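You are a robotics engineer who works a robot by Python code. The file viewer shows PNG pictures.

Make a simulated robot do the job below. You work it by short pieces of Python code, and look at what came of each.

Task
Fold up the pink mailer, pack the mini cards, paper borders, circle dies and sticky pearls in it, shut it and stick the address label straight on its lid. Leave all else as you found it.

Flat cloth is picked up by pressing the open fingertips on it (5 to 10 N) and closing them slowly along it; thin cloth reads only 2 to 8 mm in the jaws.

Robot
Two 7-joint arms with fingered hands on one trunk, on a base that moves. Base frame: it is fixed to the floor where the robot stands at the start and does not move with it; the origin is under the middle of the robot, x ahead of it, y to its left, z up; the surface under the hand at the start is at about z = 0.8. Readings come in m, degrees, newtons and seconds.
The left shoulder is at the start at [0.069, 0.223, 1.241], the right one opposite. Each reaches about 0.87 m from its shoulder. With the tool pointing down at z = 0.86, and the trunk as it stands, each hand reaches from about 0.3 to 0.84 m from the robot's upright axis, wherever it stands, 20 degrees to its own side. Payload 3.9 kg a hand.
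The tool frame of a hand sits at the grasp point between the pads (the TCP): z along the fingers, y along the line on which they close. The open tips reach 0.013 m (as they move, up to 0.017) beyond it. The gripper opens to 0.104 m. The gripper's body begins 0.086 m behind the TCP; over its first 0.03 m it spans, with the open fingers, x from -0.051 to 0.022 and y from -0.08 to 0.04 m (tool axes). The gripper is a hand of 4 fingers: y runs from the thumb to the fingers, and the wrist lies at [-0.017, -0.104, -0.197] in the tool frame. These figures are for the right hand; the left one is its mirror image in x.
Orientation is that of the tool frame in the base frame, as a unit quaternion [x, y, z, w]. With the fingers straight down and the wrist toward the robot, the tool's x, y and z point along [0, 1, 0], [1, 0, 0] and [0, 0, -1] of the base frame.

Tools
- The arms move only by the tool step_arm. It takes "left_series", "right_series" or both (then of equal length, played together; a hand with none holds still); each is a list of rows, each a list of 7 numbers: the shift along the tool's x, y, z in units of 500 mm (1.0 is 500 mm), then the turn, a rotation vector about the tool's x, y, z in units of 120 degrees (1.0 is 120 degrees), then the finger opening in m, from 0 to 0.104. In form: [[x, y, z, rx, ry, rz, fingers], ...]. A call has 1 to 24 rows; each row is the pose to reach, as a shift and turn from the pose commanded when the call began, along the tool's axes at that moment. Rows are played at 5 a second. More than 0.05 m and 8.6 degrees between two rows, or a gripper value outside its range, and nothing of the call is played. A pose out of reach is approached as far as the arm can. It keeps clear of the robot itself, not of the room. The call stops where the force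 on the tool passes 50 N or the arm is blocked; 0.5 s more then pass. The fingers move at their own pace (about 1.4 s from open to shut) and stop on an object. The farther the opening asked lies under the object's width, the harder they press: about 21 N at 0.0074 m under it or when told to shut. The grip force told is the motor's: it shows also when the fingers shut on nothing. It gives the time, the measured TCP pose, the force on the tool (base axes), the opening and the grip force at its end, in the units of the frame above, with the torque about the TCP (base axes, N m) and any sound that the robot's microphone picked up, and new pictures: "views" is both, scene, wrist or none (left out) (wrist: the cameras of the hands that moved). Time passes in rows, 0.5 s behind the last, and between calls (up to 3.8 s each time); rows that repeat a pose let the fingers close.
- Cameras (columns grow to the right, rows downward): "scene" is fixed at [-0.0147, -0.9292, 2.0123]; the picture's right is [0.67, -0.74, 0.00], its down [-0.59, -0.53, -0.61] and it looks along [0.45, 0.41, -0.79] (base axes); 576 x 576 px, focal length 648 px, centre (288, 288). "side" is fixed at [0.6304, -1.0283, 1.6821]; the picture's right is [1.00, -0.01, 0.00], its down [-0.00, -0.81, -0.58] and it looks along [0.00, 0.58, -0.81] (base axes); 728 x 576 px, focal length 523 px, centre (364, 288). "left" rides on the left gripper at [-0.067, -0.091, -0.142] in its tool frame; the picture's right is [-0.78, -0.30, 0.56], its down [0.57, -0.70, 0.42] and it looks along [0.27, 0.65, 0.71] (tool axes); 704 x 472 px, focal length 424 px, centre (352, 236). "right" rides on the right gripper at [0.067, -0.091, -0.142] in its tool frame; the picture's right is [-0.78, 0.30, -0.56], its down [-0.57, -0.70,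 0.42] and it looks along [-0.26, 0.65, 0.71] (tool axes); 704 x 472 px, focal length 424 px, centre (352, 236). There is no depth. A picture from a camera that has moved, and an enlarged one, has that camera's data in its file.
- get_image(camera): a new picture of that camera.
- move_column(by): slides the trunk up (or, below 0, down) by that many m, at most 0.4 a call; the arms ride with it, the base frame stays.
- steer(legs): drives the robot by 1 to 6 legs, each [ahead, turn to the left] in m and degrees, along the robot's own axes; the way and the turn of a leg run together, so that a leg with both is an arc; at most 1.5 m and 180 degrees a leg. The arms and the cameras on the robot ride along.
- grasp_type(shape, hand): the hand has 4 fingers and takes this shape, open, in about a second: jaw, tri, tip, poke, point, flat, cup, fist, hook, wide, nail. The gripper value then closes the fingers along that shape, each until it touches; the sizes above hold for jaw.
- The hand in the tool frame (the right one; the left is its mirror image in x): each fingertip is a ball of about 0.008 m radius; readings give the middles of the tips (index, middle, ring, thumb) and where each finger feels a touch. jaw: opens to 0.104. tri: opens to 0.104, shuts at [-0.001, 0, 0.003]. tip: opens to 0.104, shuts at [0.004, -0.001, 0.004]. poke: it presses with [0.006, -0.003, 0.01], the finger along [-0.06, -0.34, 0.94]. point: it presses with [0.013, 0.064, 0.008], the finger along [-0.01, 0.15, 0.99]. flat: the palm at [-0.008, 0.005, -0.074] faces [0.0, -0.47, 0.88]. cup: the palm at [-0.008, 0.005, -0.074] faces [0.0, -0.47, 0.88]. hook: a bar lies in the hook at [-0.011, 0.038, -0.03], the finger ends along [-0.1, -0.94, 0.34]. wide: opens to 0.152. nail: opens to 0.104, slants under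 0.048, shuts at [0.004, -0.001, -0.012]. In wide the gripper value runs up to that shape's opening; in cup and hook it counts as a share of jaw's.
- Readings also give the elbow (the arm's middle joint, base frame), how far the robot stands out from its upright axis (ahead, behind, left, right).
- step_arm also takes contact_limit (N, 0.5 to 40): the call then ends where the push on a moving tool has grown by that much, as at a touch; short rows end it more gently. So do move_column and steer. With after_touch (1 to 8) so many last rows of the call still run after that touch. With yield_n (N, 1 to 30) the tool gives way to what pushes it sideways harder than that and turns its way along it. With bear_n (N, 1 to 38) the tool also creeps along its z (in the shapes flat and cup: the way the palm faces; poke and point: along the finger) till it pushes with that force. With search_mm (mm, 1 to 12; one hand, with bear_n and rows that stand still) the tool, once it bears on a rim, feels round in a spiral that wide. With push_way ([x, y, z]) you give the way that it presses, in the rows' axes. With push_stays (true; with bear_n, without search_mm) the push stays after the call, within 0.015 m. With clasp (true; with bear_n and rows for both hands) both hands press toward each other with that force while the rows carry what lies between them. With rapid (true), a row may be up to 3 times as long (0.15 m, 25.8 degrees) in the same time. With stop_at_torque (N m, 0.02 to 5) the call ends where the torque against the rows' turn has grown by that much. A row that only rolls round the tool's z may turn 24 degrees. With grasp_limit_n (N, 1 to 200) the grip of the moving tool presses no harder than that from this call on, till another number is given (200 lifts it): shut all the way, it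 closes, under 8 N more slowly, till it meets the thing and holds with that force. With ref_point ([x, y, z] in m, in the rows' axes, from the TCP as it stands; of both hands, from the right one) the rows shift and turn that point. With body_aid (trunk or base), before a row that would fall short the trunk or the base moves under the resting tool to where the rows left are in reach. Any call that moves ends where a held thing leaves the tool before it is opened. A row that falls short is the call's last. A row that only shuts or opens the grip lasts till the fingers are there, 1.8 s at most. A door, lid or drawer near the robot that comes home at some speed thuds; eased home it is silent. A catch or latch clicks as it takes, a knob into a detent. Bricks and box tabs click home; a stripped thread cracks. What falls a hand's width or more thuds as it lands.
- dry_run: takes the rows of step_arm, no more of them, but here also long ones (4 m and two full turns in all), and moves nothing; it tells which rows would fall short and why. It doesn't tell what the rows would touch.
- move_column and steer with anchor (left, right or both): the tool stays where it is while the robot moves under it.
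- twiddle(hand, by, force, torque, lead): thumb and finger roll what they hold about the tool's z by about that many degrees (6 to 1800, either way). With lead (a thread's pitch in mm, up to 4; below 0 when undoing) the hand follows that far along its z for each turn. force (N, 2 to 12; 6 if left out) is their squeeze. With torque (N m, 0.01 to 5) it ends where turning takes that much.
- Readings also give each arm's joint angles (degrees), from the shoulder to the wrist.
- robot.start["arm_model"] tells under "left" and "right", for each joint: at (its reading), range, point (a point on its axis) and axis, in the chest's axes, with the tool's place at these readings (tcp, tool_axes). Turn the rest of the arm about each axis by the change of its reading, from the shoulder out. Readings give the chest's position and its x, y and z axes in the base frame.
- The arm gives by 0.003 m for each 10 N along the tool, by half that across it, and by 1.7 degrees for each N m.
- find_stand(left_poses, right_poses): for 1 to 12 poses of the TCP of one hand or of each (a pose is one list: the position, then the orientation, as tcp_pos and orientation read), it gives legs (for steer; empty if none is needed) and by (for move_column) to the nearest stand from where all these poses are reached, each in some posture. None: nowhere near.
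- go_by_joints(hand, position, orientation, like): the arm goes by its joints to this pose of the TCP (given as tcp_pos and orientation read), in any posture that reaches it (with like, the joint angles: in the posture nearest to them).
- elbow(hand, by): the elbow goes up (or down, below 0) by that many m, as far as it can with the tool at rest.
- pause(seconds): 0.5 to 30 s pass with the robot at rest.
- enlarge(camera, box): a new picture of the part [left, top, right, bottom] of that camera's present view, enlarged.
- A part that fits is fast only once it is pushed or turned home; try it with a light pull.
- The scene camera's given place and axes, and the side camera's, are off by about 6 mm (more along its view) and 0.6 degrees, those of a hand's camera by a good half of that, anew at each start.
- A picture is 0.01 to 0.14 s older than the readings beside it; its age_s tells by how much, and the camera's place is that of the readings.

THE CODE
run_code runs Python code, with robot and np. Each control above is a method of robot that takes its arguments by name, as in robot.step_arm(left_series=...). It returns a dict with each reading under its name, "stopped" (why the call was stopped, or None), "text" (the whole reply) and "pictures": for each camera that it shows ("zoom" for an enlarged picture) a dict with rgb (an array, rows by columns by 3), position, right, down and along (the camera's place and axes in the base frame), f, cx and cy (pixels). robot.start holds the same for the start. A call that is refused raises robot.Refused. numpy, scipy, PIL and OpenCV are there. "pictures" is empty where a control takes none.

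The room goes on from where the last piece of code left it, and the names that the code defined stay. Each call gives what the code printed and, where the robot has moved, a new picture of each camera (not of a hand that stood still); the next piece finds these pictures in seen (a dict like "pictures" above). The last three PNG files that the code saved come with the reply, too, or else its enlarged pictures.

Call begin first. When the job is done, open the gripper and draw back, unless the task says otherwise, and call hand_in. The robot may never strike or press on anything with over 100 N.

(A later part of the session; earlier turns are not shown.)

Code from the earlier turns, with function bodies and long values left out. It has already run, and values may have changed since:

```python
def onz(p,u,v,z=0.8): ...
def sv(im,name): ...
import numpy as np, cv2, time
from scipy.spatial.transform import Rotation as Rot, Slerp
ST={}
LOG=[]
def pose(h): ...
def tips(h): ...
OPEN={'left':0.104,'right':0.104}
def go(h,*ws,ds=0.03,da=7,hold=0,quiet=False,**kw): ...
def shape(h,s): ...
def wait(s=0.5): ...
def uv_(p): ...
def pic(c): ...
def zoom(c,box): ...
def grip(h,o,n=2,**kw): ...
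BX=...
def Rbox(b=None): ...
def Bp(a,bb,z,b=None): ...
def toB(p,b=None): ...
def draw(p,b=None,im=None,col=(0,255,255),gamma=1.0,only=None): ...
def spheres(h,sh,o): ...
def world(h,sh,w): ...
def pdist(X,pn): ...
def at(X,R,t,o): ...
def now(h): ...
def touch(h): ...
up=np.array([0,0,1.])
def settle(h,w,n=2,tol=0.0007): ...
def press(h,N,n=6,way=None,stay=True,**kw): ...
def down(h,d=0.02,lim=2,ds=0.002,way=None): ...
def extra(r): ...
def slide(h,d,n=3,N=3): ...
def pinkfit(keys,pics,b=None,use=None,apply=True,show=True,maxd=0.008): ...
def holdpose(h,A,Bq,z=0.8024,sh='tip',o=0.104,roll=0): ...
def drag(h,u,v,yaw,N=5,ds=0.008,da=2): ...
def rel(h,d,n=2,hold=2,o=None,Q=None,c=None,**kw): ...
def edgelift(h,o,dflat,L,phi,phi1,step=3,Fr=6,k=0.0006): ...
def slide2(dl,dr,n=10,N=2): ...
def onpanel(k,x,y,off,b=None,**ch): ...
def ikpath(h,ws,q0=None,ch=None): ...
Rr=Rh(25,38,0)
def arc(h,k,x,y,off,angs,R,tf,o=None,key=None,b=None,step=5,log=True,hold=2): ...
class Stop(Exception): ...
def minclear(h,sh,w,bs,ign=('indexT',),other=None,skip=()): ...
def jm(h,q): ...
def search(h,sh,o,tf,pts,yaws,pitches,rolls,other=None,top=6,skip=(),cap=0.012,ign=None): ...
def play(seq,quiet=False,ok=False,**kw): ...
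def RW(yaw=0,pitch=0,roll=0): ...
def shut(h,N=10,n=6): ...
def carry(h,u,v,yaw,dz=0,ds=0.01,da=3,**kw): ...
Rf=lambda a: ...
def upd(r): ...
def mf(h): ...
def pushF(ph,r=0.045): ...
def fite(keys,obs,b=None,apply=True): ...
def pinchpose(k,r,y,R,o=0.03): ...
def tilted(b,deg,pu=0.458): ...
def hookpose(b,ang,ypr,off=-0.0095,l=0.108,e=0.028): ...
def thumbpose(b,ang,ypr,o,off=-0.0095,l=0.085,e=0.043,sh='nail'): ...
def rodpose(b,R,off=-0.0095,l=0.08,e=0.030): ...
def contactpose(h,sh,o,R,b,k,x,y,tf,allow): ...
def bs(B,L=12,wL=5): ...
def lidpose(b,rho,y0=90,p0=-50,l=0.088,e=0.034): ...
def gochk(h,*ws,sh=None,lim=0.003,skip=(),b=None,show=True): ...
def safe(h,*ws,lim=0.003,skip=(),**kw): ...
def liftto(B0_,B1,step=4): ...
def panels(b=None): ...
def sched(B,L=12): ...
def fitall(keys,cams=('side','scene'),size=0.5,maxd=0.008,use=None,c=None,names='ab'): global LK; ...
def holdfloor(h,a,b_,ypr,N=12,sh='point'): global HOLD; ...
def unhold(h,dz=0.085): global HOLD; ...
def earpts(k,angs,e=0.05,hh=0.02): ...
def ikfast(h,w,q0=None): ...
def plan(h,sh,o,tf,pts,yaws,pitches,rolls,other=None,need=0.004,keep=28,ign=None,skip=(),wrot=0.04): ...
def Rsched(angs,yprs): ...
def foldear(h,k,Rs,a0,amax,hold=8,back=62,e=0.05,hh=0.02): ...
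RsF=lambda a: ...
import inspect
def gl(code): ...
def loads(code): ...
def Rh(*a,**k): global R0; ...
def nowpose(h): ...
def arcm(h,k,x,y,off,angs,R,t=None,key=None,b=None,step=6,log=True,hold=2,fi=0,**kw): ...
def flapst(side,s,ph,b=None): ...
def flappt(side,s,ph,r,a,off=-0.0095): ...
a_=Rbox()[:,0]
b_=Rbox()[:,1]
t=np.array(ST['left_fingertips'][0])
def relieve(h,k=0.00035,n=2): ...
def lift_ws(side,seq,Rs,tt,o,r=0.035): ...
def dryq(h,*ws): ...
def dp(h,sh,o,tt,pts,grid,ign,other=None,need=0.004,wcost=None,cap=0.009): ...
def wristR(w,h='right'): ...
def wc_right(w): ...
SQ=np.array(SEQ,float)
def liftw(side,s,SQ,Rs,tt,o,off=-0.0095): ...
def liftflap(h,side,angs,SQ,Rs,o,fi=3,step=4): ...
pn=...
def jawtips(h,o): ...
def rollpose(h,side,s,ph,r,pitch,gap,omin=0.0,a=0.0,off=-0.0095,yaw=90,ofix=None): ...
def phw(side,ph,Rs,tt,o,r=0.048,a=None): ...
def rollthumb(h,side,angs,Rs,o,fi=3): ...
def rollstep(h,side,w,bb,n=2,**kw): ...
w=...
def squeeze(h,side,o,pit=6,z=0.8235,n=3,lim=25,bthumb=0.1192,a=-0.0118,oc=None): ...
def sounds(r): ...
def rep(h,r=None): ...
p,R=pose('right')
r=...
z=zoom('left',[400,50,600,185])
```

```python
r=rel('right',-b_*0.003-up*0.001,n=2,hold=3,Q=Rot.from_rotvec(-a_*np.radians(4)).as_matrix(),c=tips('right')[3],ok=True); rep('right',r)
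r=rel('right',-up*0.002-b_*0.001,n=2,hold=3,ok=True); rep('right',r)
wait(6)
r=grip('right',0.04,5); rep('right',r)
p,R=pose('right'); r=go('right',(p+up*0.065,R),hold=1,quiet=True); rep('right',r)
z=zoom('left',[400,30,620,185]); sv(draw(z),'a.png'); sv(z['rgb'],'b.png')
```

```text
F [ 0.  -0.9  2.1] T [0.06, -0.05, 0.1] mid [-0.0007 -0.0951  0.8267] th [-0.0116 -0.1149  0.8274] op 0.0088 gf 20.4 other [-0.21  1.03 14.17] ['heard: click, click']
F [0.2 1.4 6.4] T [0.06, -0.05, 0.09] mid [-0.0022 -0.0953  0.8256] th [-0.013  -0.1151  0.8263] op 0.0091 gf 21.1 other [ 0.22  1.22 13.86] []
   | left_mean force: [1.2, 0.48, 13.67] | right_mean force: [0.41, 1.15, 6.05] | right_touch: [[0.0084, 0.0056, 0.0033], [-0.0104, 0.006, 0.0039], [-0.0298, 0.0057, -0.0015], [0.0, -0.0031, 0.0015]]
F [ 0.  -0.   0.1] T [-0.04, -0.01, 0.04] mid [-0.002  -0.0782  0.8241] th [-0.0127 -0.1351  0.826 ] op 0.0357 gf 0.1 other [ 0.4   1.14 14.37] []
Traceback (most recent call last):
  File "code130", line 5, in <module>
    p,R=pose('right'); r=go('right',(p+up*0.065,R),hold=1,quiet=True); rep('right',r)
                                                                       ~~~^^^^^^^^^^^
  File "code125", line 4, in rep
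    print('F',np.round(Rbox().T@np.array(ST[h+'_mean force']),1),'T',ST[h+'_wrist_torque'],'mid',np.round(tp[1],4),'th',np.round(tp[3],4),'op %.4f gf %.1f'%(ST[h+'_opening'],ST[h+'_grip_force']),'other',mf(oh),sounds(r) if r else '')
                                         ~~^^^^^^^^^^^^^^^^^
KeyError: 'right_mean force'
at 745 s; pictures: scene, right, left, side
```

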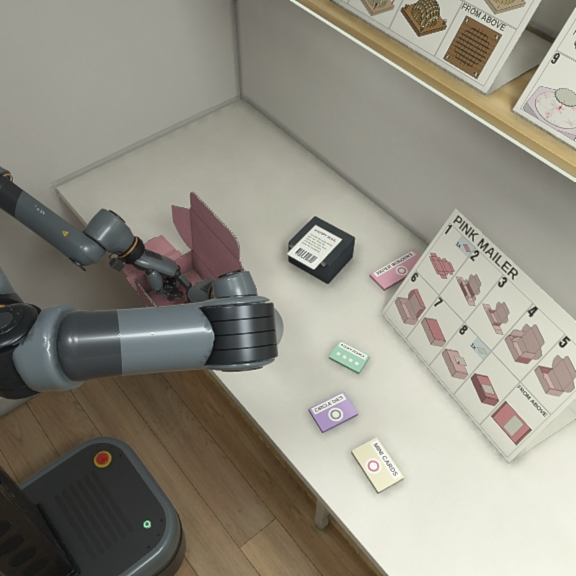

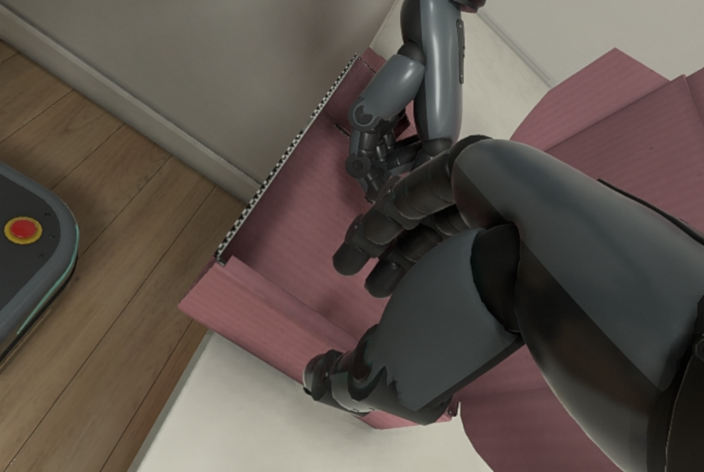

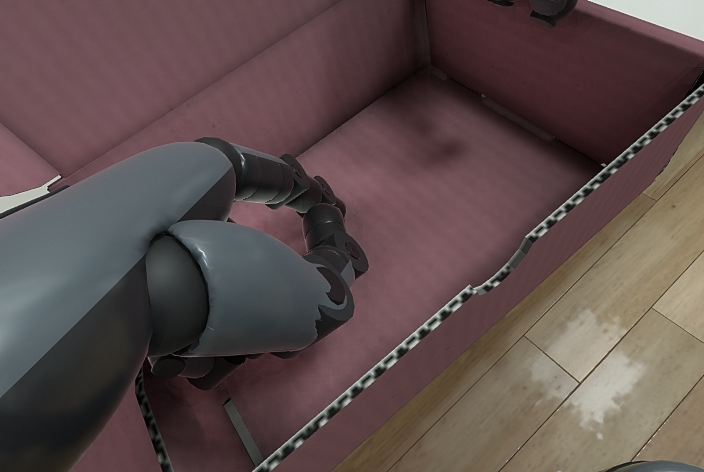

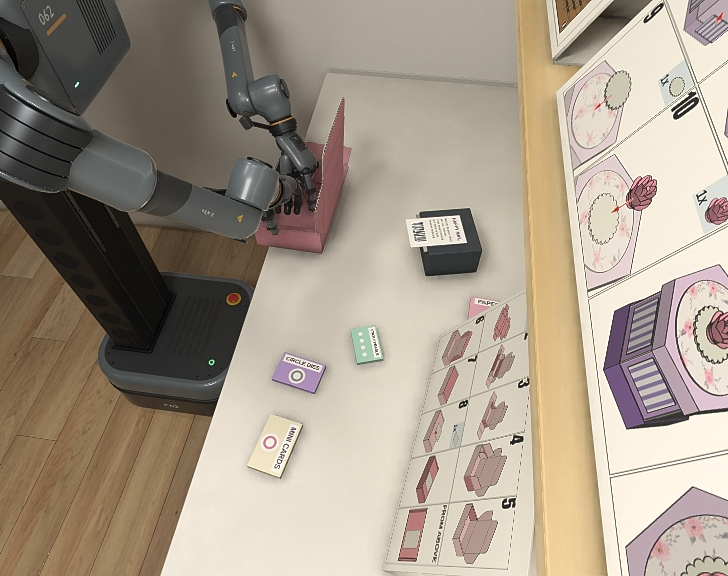

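```python
def rep(h,r=None):
    oh='left' if h=='right' else 'right'; tp=toB(tips(h))
    print('F',np.round(Rbox().T@np.array(mf(h)),1),'T',ST[h+'_wrist_torque'],'mid',np.round(tp[1],4),'th',np.round(tp[3],4),'op %.4f gf %.1f'%(ST[h+'_opening'],ST[h+'_grip_force']),'other',mf(oh),sounds(r) if r else '')
z=zoom('left',[410,30,630,185]); sv(draw(z),'a.png'); sv(z['rgb'],'b.png')
print(mf('right'))
```

```text
[ 0.69  0.13 -0.3 ]
at 745 s; pictures: a.png, b.png
```

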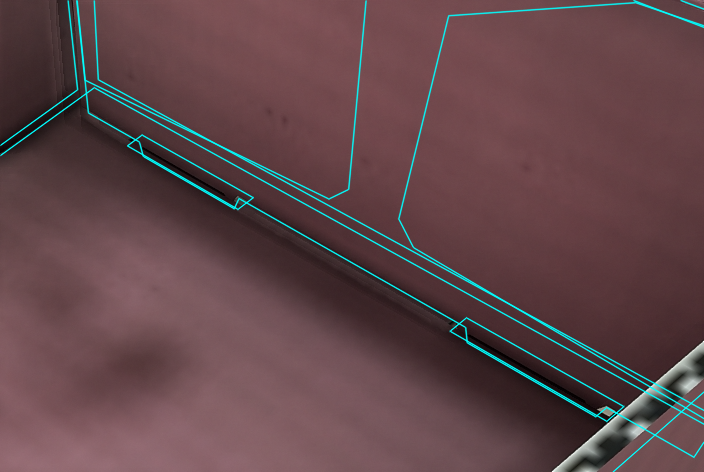

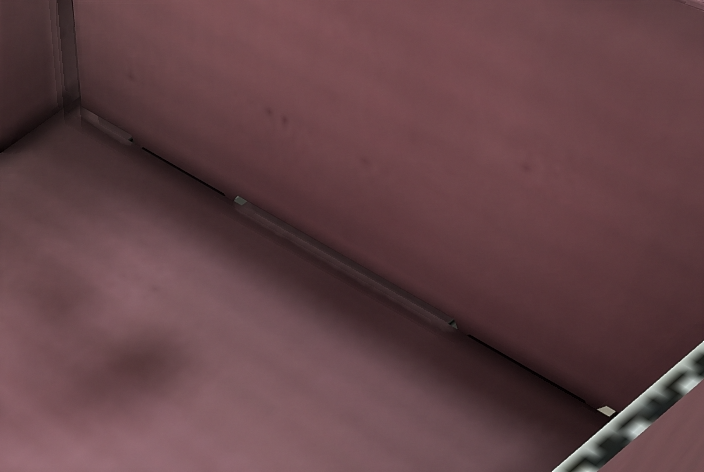

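```python
BX.update(F=88.5,B=87.5)
unhold('left',0.10)
p,R=pose('left'); safe('left',(p+b_*0.10+up*0.02-a_*0.03,R),lim=0.005)
Rw=Rh(90,3,0); wW=(Bp(-0.0118,-0.1053,0.848)-Rw@np.array([0,0,0.003]),Rw,0.04)
safe('right',(wW[0]+up*0.045,Rw,0.04),wW,hold=1)
shut('right',15)
carry('right',0.5067,-0.150,2.4)
grip('right',0.04,4)
p,R=pose('right'); go('right',(p+up*0.06,R),quiet=True)
a_=Rbox()[:,0]; b_=Rbox()[:,1]
safe('right',(Bp(-0.04,-0.17,0.95),Rh(40,5,5)),lim=0.008,hold=1)
fitall(['u','v','yaw','L'],cams=('side','scene','left'),size=0.5,names='abc',maxd=0.005)
```

```text
path clearance left 7.9 ('eFL', 'ring3')
path clearance left 56.3 ('HAND', 'indexT')
path clearance right 13.9 ('iR', 'ringT')
   | left_mean force: [0.02, 0.05, -0.02] | right_mean force: [-0.05, 0.16, 0.19] | right_touch: [[0.0082, 0.005, 0.0038], [-0.0109, 0.0049, 0.0024], [-0.0299, 0.0038, 0.0014], [0.0, -0.0057, 0.0024]]
right p [ 0.4544 -0.2876  0.8504] F [-0.7, -0.5, -0.6] T [0.04, -0.03, 0.05] op 0.0051 gf 15.0 elb [0.2803, -0.588, 1.2769]
   | left_mean force: [-0.23, 0.18, 0.19] | right_mean force: [-0.46, -0.09, -0.01] | right_touch: [[0.0083, 0.0062, 0.0032], [-0.0105, 0.0037, 0.0028], [-0.0301, 0.0031, 0.0], [0.0003, -0.0045, 0.0032]]
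right p [ 0.4587 -0.3271  0.8492] F [0.3, 0.0, 0.7] T [0.0, 0.0, 0.01] op 0.005 gf 15.1 elb [0.2669, -0.6005, 1.2842]
path clearance right 38.4 ('tR', 'middleT')
{'u': 0.5097, 'v': -0.1503, 'yaw': 1.3329, 'L': 1.2239} n 188 med 1.15
at 759 s; pictures: scene, right, left, side, a.png, b.png, c.png
```

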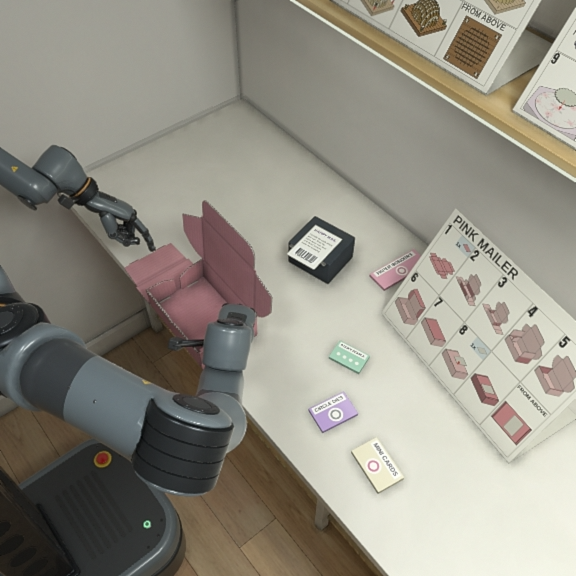

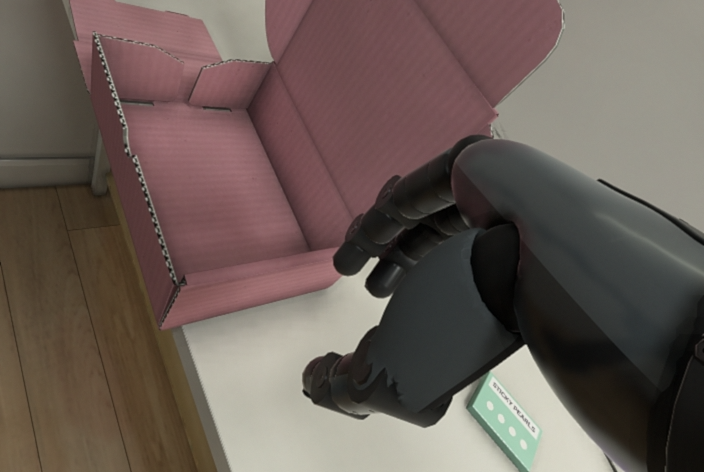

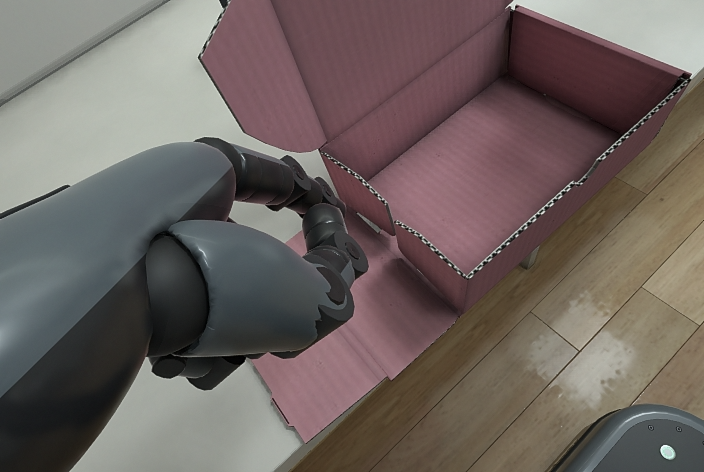

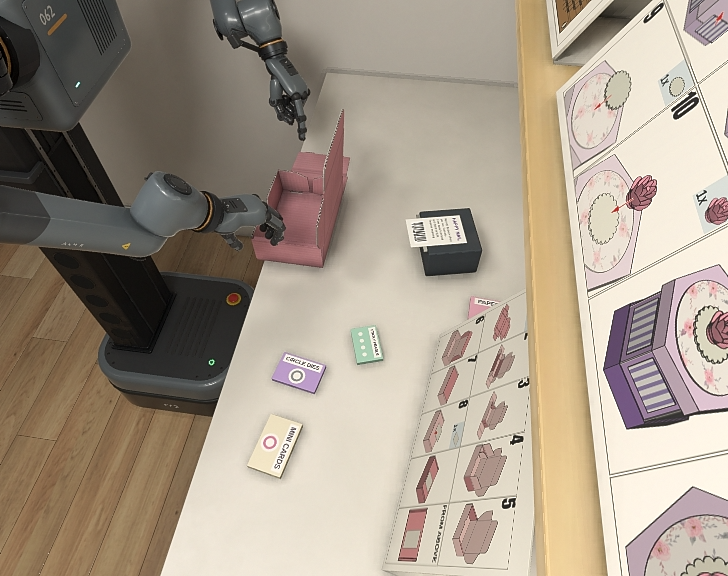

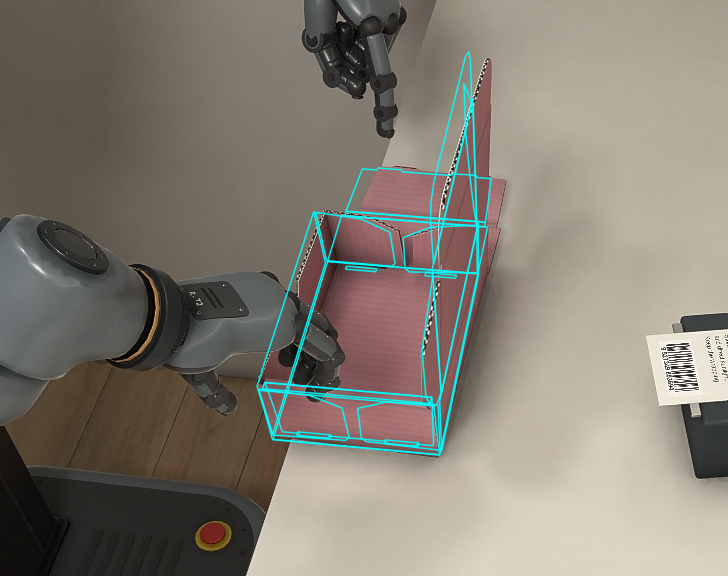

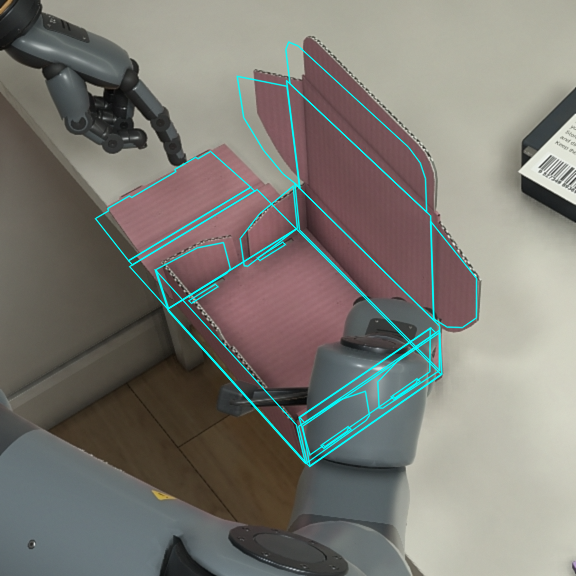

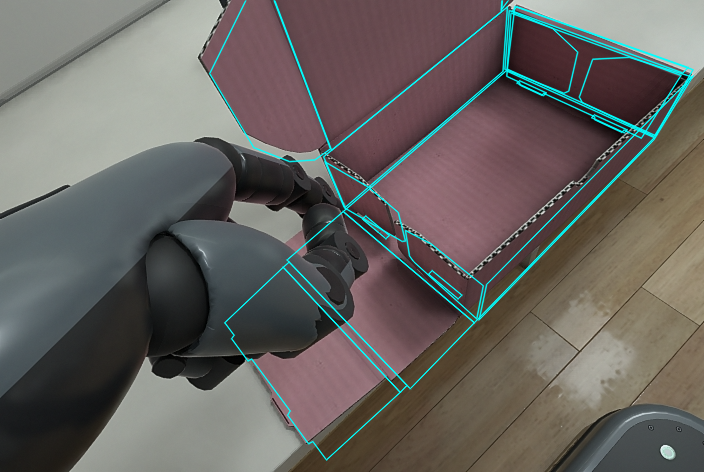

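```python
BX['L']=-1
fite(['u','v','yaw'],[(LK['side'],'iL',10,(505,181)),(LK['scene'],'iL',1,(107,212)),(LK['scene'],'iL',10,(226,143)),(LK['side'],'sR',3,(440,456)),(LK['left'],'iL',1,(304,443))])
LK['right']=pic('right')
pinkfit(['u','v','yaw','L'],[LK['side'],LK['scene'],LK['left']],maxd=0.003)
sv(draw(LK['left']),'a.png'); sv(draw(LK['right']),'b.png'); sv(draw(LK['side']),'c.png')
print(np.round([uv_(p) for p in panels()['iL']['P'][:2]],4))
```

```text
{'u': 0.5153, 'v': -0.149, 'yaw': -1.0568} res mm [ 1.6  0.   0.6 -3.9 -1.2  1.8  0.1  0.6  2.6  0.9]
{'u': 0.5136, 'v': -0.1495, 'yaw': -1.4655, 'L': -0.7862} n 318 med 0.63
[[0.4492 0.0312 0.8012]
 [0.4543 0.0946 0.8012]]
at 759 s; pictures: a.png, b.png, c.png
```

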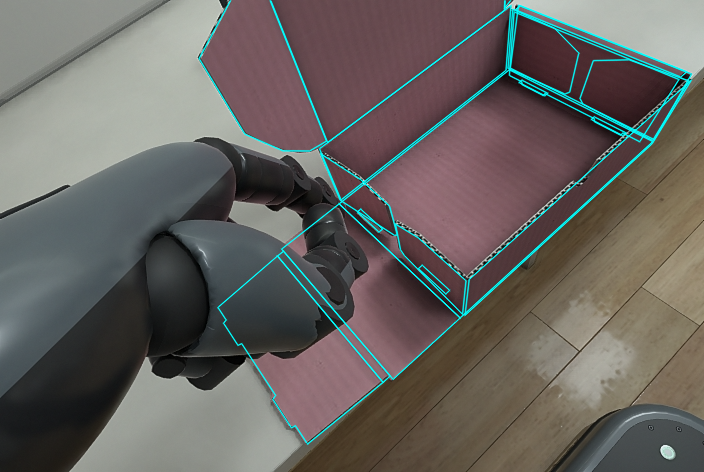

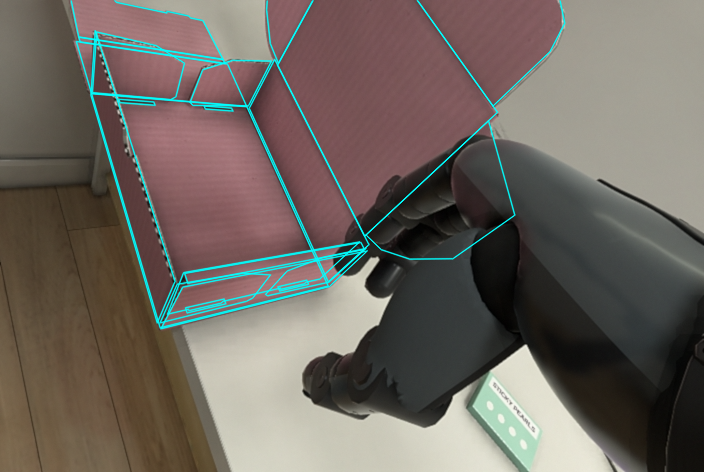

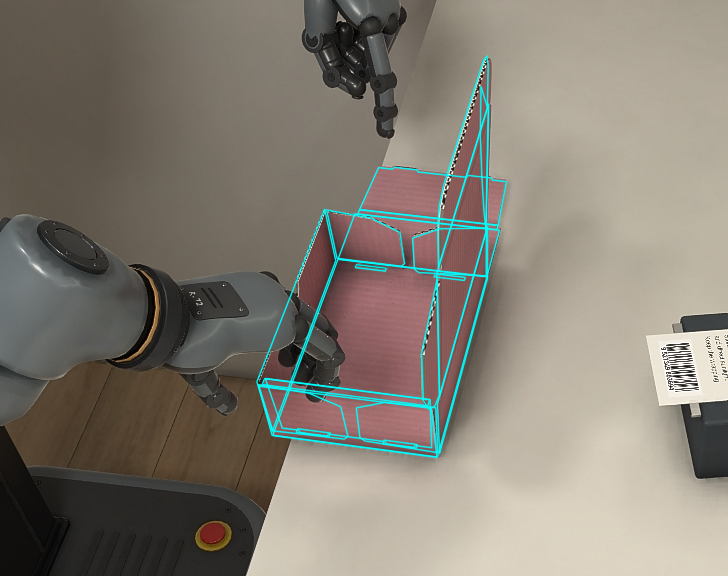

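```python
a_=Rbox()[:,0]; b_=Rbox()[:,1]
wp=pinchpose('F',0.047,0.062,Rh(4,-3,0)); print(toB(wp[0]))
print(dryq('right',(wp[0]+up*0.075-b_*0.1,wp[1],0.035),(wp[0]+up*0.06,wp[1],0.035),(wp[0],wp[1],0.035),(wp[0]-a_*0.02,wp[1],0.035)))
safe('right',(wp[0]+up*0.075-b_*0.1,wp[1],0.035),(wp[0]+up*0.06,wp[1],0.035),(wp[0],wp[1],0.035),hold=1)
shut('right',21)
carry('right',0.505,-0.1495,3.2,ds=0.003,da=1)
grip('right',0.035,3)
p,R=pose('right'); go('right',(p+up*0.06,R),(p+up*0.085-b_*0.17,R),quiet=True,hold=1)
BX['yaw']=2
fitall(['u','v','yaw'],cams=('side','scene','left'),size=0.5,names='abc')
```

```text
[-0.0743  0.062   0.8523]
(True, 'dry right every row is in reach')
path clearance right 15.4 ('F', 'indexT')
   | left_mean force: [-0.11, -0.01, -0.07] | right_mean force: [0.18, -0.18, 0.25] | right_touch: [[0.0079, 0.0022, 0.0048], [-0.0111, 0.0016, 0.0036], [-0.0285, -0.0012, -0.0001], [-0.0013, -0.0019, 0.0019]]
right p [ 0.4217 -0.1464  0.8546] F [0.3, -0.8, -0.1] T [0.04, -0.04, -0.01] op 0.0002 gf 21.5 elb [0.3615, -0.4569, 1.2319]
   | left_mean force: [0.73, 0.08, 0.56] | right_mean force: [0.64, 0.35, 2.66] | right_touch: [[0.0078, 0.0023, 0.0052], [-0.0108, 0.0012, 0.0034], [-0.0289, 0.0, 0.0002], [-0.0013, -0.0016, 0.0018]]
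right p [ 0.4089 -0.1526  0.8537] F [2.0, 0.6, 2.8] T [0.02, -0.11, 0.0] op 0.0002 gf 20.6 elb [0.3581, -0.4651, 1.2373]
{'u': 0.5044, 'v': -0.1521, 'yaw': 3.5751} n 325 med 0.62
at 772 s; pictures: scene, right, side, a.png, b.png, c.png
```

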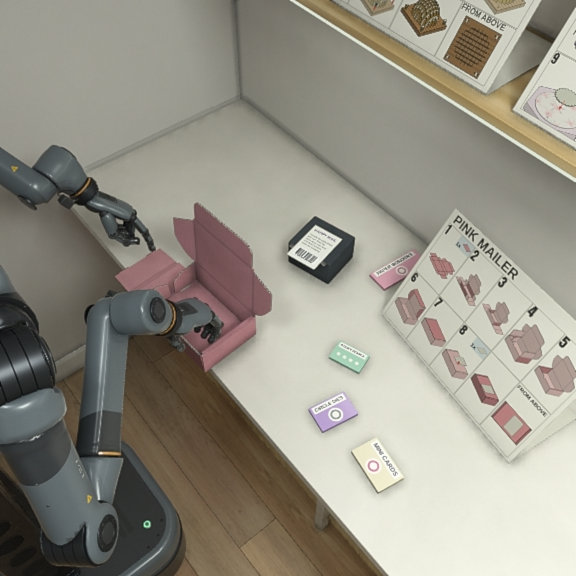

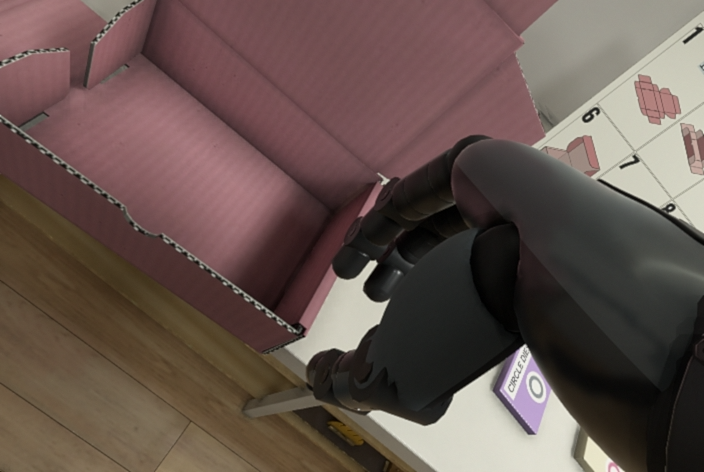

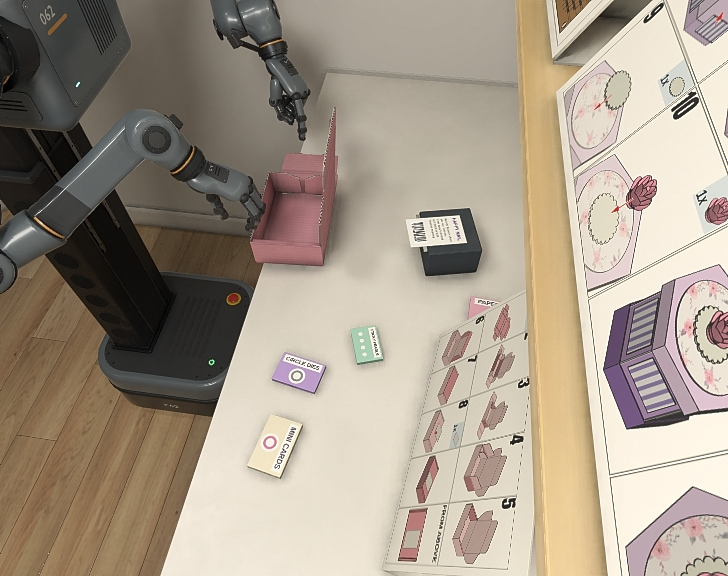

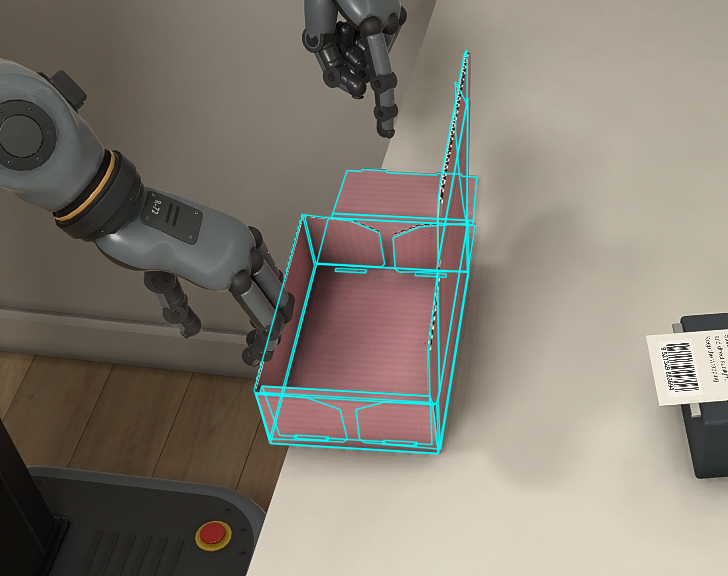

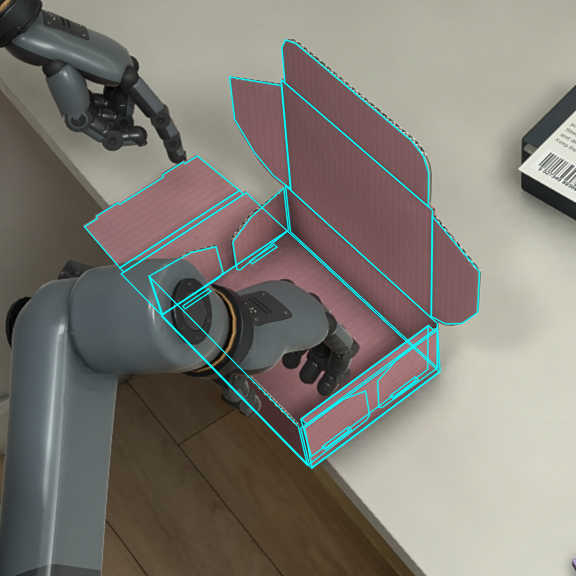

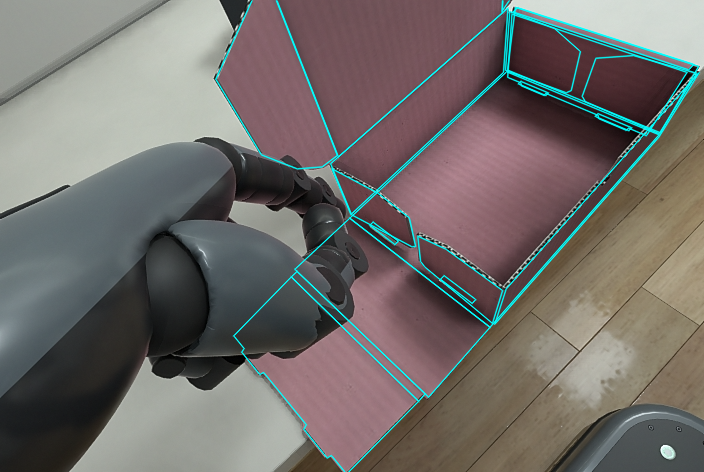

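```python
a_=Rbox()[:,0]; b_=Rbox()[:,1]
pinkfit(['wL','L'],[LK['side'],LK['scene'],LK['left']],maxd=0.003)
def edgepts(P,n=14): return np.concatenate([P[i]+np.outer(np.linspace(0,1,n,endpoint=False),P[(i+1)%len(P)]-P[i]) for i in range(len(P))])
def pandist(b,k1,k2):
    PP=panels(b); return min(pdist(edgepts(PP[k1]['P']),PP[k2]).min(),pdist(edgepts(PP[k2]['P']),PP[k1]).min())
print(np.round([toB(p) for p in panels()['wL']['P']],4))
for wl in (BX['wL'],10,5):
    print(wl,[(s,ph,round(pandist(dict(flapst('L',s,ph),wL=wl),'iL','wL')*1000,1)) for s,ph in ((50,14),(58,15),(66,16),(74,18),(82,20),(90,22),(90,50))])
```

```text
{'wL': 18.2939, 'L': -0.7888} n 327 med 0.58
[[0.0761 0.0974 0.8693]
 [0.0708 0.1145 0.8766]
 [0.0657 0.1335 0.8969]
 [0.0619 0.1505 0.9292]
 [0.0649 0.1505 0.9811]
 [0.0835 0.0974 0.9991]]
18.293921406069934 [(50, 14, np.float64(34.1)), (58, 15, np.float64(14.4)), (66, 16, np.float64(-1.1)), (74, 18, np.float64(-1.0)), (82, 20, np.float64(0.3)), (90, 22, np.float64(2.5)), (90, 50, np.float64(2.9))]
10 [(50, 14, np.float64(32.5)), (58, 15, np.float64(13.2)), (66, 16, np.float64(2.8)), (74, 18, np.float64(2.8)), (82, 20, np.float64(3.3)), (90, 22, np.float64(4.2)), (90, 50, np.float64(4.4))]
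5 [(50, 14, np.float64(32.9)), (58, 15, np.float64(14.8)), (66, 16, np.float64(6.7)), (74, 18, np.float64(5.4)), (82, 20, np.float64(5.1)), (90, 22, np.float64(5.2)), (90, 50, np.float64(5.3))]
at 772 s; pictures: none, as the robot has not moved
```

```python
p,R=pose('right'); safe('right',(p-b_*0.03-a_*0.03+up*0.02,R),lim=0.01)
shape('right','point')
Rr=Rh(15,-10,20); t=np.array(ST['right_fingertips'][0]); w=at(Bp(0.02,-0.008,0.8104),Rr,t,OPEN['right'])
print(minclear('right','point',w,[BX],other=[now('left')]))
safe('right',(w[0]+up*0.11-a_*0.012,Rr),lim=0.004)
holdfloor('right',0.02,-0.008,(15,-10,20),N=17); relieve('right')
tL_=np.array(ST['left_fingertips'][0]); pn=panels()['wL']; print(toB(pn['o']),Rbox().T@pn['d'],Rbox().T@pn['w'],Rbox().T@pn['n'])
Xw=Bp(0.0665-0.016,0.136,0.95)
for g in ((-15,30,-10),(-15,45,-10),(-5,45,0),(-15,60,-10)):
    w=at(Xw,Rh(*g),tL_,0.104); print(g,minclear('left','point',w,[BX],other=[now('right')]),dryq('left',(w[0]-a_*0.03,w[1],0.104),w,(w[0]+a_*0.045,w[1],0.104)))
```

```text
path clearance right 61.1 ('tR', 'indexT')
   | right hand out of reach, approached as far as the arm can: row 1 (row 1: the arm would meet the robot's body; short by 0.008 m and 0.0 degrees)
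Traceback (most recent call last):
  File "code136", line 1, in <module>
    p,R=pose('right'); safe('right',(p-b_*0.03-a_*0.03+up*0.02,R),lim=0.01)
                       ~~~~^^^^^^^^^^^^^^^^^^^^^^^^^^^^^^^^^^^^^^^^^^^^^^^^
  File "code62", line 13, in safe
    gochk(h,*ws,lim=lim,skip=skip); kw.setdefault('quiet',True); return go(h,*ws,**kw)
                                                                        ~~^^^^^^^^^^^^
  File "code44", line 11, in play
    if not ok and not(('contact_limit' in kw or 'stop_at_torque' in kw) and 'changed by as much' in r['text']): raise Stop(str(r['stopped']))
                                                                                                                ^^^^^^^^^^^^^^^^^^^^^^^^^^^^^
Stop: None
at 774 s; pictures: scene, right, side
```

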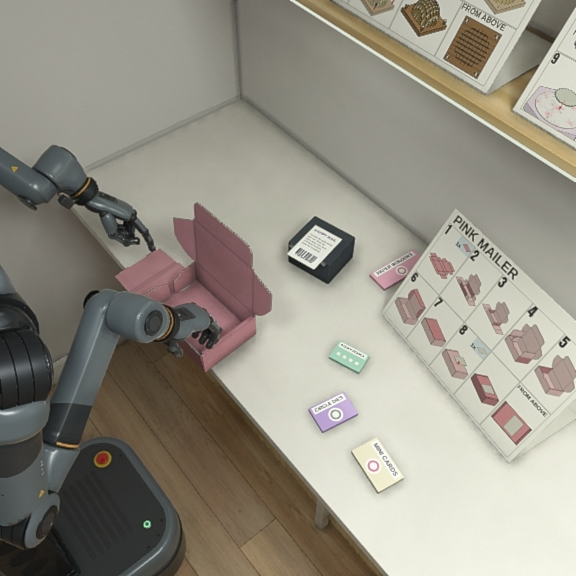

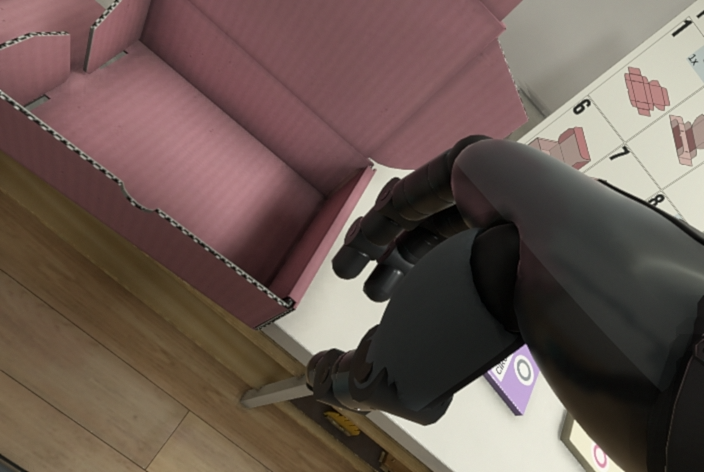

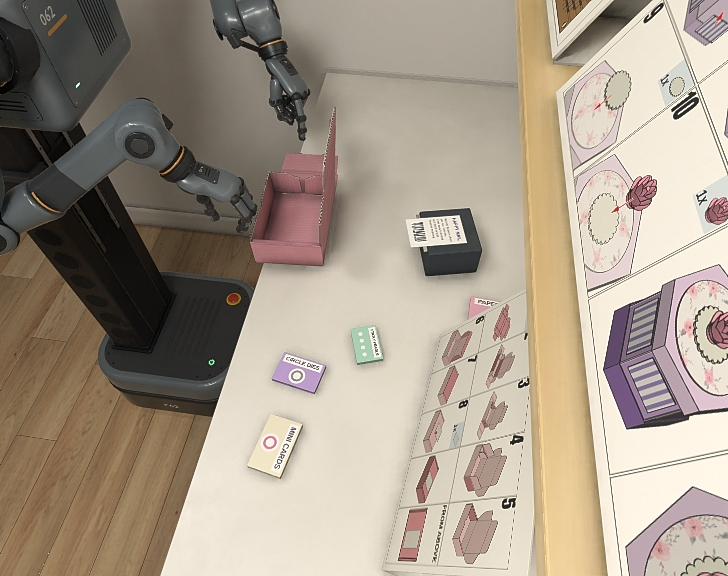

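```python
p,R=pose('right'); go('right',(p+a_*0.012,R),quiet=True)
shape('right','point')
Rr=Rh(15,-10,20); t=np.array(ST['right_fingertips'][0]); w=at(Bp(0.02,-0.008,0.8104),Rr,t,OPEN['right'])
print(minclear('right','point',w,[BX],other=[now('left')]))
safe('right',(w[0]+up*0.11-a_*0.012,Rr),lim=0.004)
holdfloor('right',0.02,-0.008,(15,-10,20),N=17); relieve('right')
tL_=np.array(ST['left_fingertips'][0]); pn=panels()['wL']; print(toB(pn['o']),Rbox().T@pn['d'],Rbox().T@pn['w'],Rbox().T@pn['n'])
Xw=Bp(0.0665-0.016,0.136,0.95)
for g in ((-15,30,-10),(-15,45,-10),(-5,45,0),(-15,60,-10)):
    w=at(Xw,Rh(*g),tL_,0.104); print(g,minclear('left','point',w,[BX],other=[now('right')]),dryq('left',(w[0]-a_*0.03,w[1],0.104),w,(w[0]+a_*0.045,w[1],0.104)))
```

```text
(0.007203377073227735, 'iR', 'palm')
path clearance right 59.7 ('L', 'index2')
path clearance right 6.8 ('iR', 'ringT')
   | right_touch: [[0.0091, 0.0701, 0.0057], -, -, -] | stopped in row 8 (right hand): the force on the tool changed by as much as was asked; the commanded pose now lies on the row's line, as far along as the tool got
right p [ 0.4375 -0.2613  0.8171] F [1.1, -0.4, 0.8] T [0.02, -0.05, -0.01] op 0.096 gf 0.0 elb [0.0405, -0.4165, 0.9848]
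   | left_mean force: [0.1, -0.07, 0.1] | right_mean force: [-4.43, -1.97, 12.44] | right_touch: [[0.0097, 0.0695, 0.005], -, -, -]
right p [ 0.4398 -0.2628  0.8123] F [-5.9, -2.1, 14.8] T [0.35, -0.9, 0.04] op 0.0001 gf 0.1 elb [0.0369, -0.4158, 0.9846]
holder tip [ 0.0221 -0.0096  0.8087]
relieved [ 0.96 -0.56 11.34]
[0.076  0.0974 0.8673] [-0.3134  0.9495  0.018 ] [ 0.0574 -0.      0.9984] [-0.9479 -0.3139  0.0545]
(-15, 30, -10) (0.012717195499515187, 'wL', 'index2') (True, 'dry left every row is in reach')
(-15, 45, -10) (0.015724096444724053, 'wL', 'index3') (True, 'dry left every row is in reach')
(-5, 45, 0) (0.016539115804618677, 'wL', 'index3') (True, 'dry left every row is in reach')
(-15, 60, -10) (0.016512674698480483, 'wL', 'index3') (True, 'dry left every row is in reach')
at 787 s; pictures: scene, right, side
```

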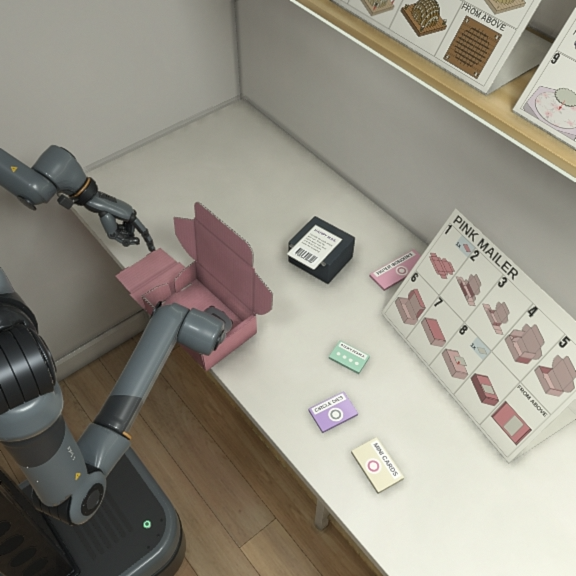

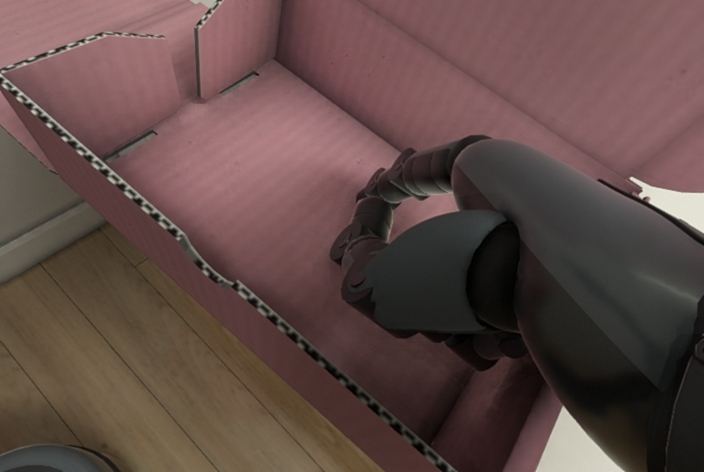

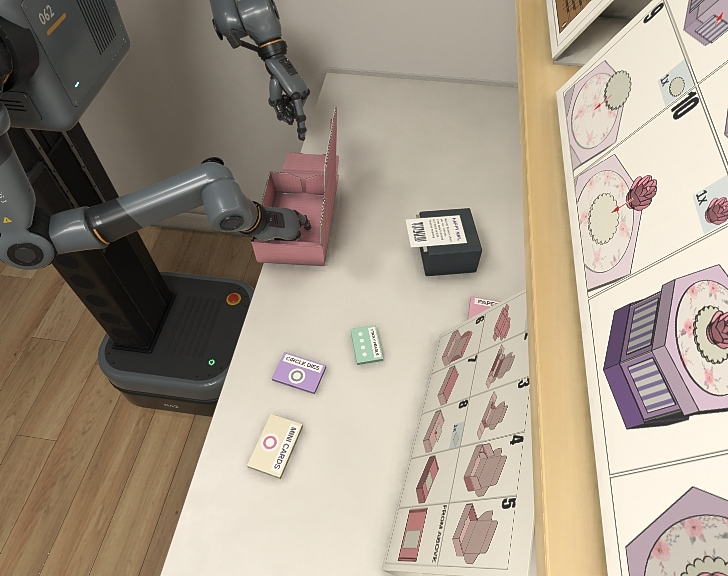

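```python
Rl=Rh(-12,35,-10); w=at(Xw,Rl,tL_,0.104)
safe('left',(w[0]-a_*0.025,Rl),w,hold=1,lim=0.003)
for d in (0.018,0.03,0.04):
    go('left',(w[0]+a_*d,Rl),hold=2,ds=0.006,quiet=True); print(d,mf('left'),mf('right'),toB(tips('left')[0]))
wait(4)
go('left',(w[0]-a_*0.03,Rl),hold=1,ds=0.015,quiet=True)
BX.update(wL=8,L=-5)
fitall(['u','v','yaw','L','wL'],cams=('side','scene','left'),size=0.5,names='abc',maxd=0.01)
```

```text
path clearance left 6.8 ('wL', 'indexT')
0.018 [-0.58  0.06 -0.03] [ 4.16  1.07 12.21] [0.0701 0.1353 0.9529]
0.03 [-0.59  0.2   0.96] [ 3.41  1.42 12.28] [0.0817 0.1353 0.9486]
0.04 [-1.57 -0.16  0.12] [ 3.    1.19 12.4 ] [0.0905 0.1366 0.9452]
   | left_mean force: [-1.11, 0.2, 0.02] | left_touch: [[-0.0085, 0.0701, 0.0061], -, -, -] | right_mean force: [3.65, 0.85, 12.45]
{'u': 0.5064, 'v': -0.1516, 'yaw': 4.0367, 'L': -4.6909, 'wL': -1.2841} n 300 med 0.6
at 798 s; pictures: scene, left, side, a.png, b.png, c.png
```

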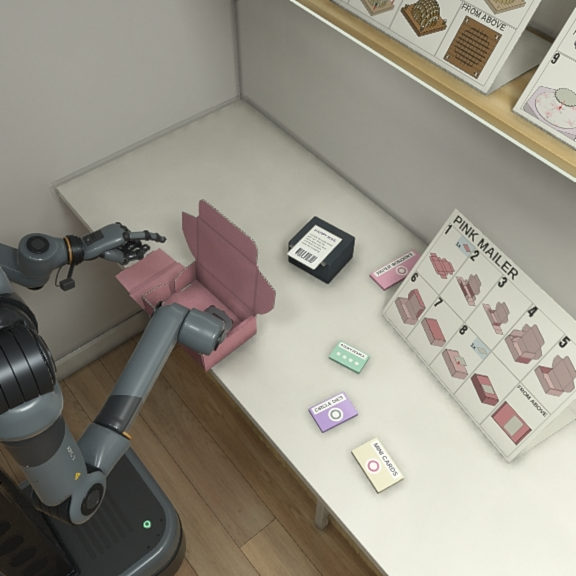

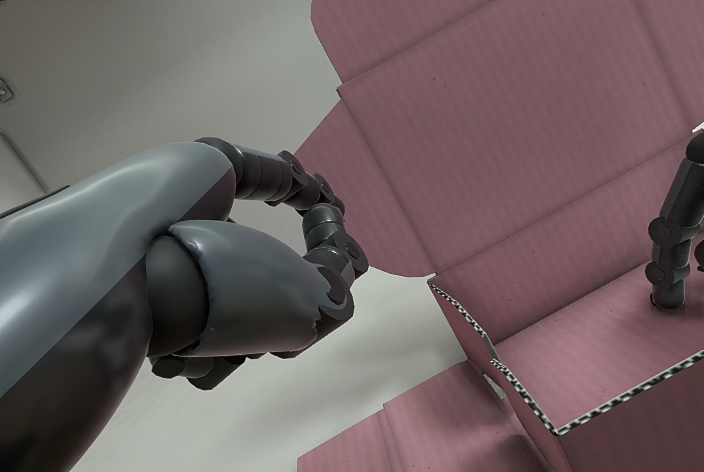

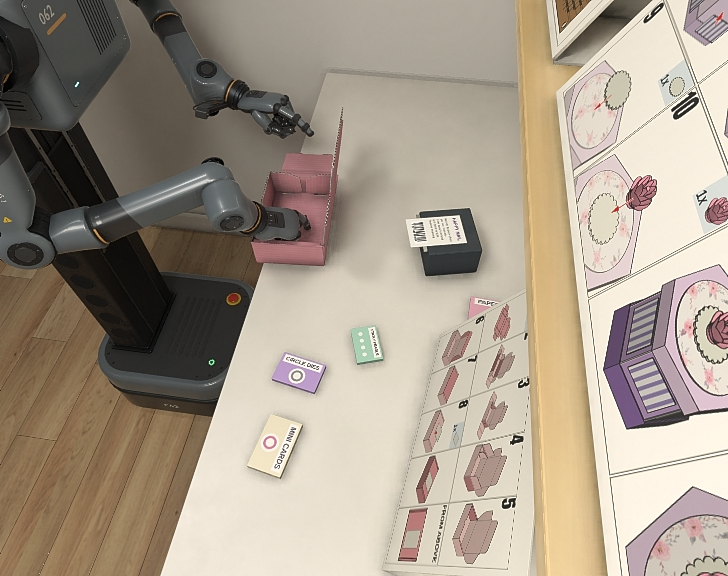

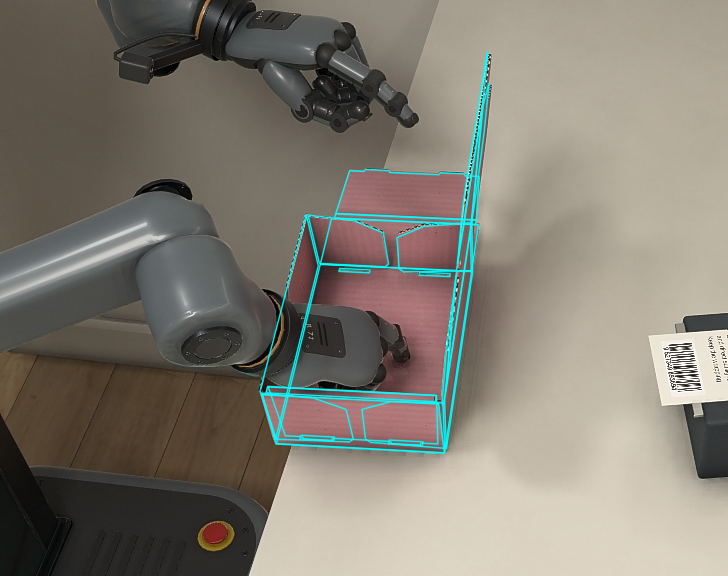

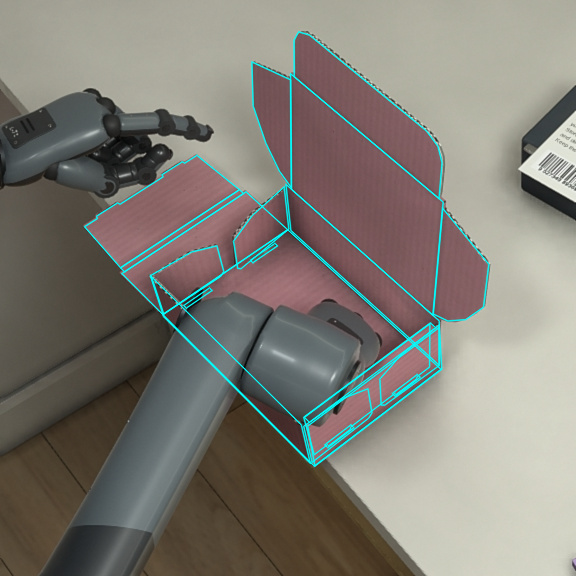

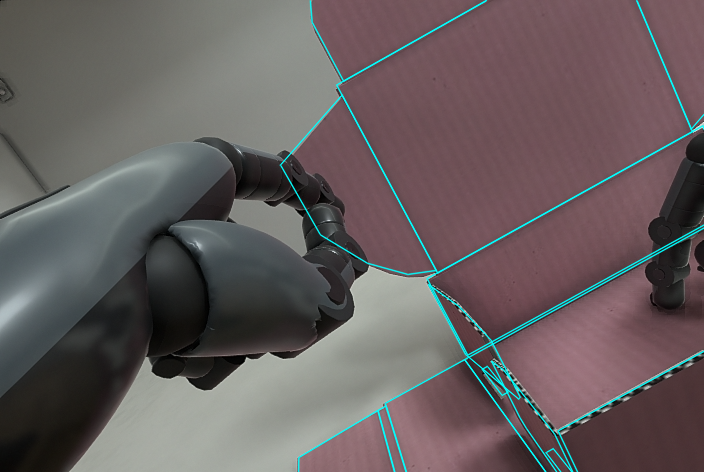

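```python
a_=Rbox()[:,0]; b_=Rbox()[:,1]
p,R=pose('left'); safe('left',(p+b_*0.06-a_*0.04,Rh(-22,35,5)),lim=0.01)
shape('left','nail'); grip('left',0.04,5); tt=np.array(ST['left_fingertips'][3]); print(tt)
RsSL=Rsched([0,62,90,130],[(-40,50,20),(-40,50,20),(-42,40,18),(-42,40,18)])
for s in range(0,91,10):
    w,bb=liftw('L',s,SQ,RsSL,tt,0.04); c=minclear('left','nail',w,[bb],ign=('thumbT',),other=[now('right')]); print(s,round(c[0]*1000,1),c[1:],end='; ')
wS,_=liftw('L',0,SQ,RsSL,tt,0.04,off=-0.0145)
wA=(wS[0]-a_*0.04+b_*0.01,wS[1],0.04); wB=(wS[0]-a_*0.05+up*0.09+b_*0.02,Rh(-25,35,12),0.04)
print(); gochk('left',wB,wA,wS,lim=-1)
ok_,s_=dryq('left',wB,wA,wS,*[liftw('L',s,SQ,RsSL,tt,0.04)[0] for s in (20,40,60,75,90)]); print(s_)
if ok_:
    safe('left',wB,wA,hold=1); safe('left',wS,hold=2,ds=0.01); print(uv_(tips('left')[3]),mf('left'),ST['left_joint angles'],uv_(ST['left_elbow']))
    fitall([],cams=('side','scene','left'),size=0.4,c=Bp(0,0.15,0.83),names='abc')
```

```text
path clearance left 63.2 ('wL', 'indexT')
[-0.0003 -0.0292 -0.0133]
0 6.4 ('iL', 'thumb2'); 10 8.0 ('iL', 'thumb2'); 20 10.4 ('iL', 'thumb2'); 30 11.8 ('iL', 'thumb3'); 40 11.2 ('iL', 'middle2'); 50 9.9 ('iL', 'middle2'); 60 9.9 ('iL', 'middle2'); 70 10.4 ('iL', 'thumb3'); 80 9.7 ('iL', 'thumb3'); 90 8.6 ('iL', 'thumb2'); 
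path clearance left 5.3 ('iL', 'thumbT')
dry left every row is in reach
path clearance left 16.1 ('iL', 'indexT')
path clearance left 5.1 ('iL', 'thumbT')
[0.4379 0.0636 0.7851] [ 0.21 -0.02 -0.22] [-0.9, 61.8, -56.6, 90.6, -132.8, -44.8, 158.1] [0.1328 0.3289 1.1123]
at 806 s; pictures: scene, right, left, side, a.png, b.png, c.png
```

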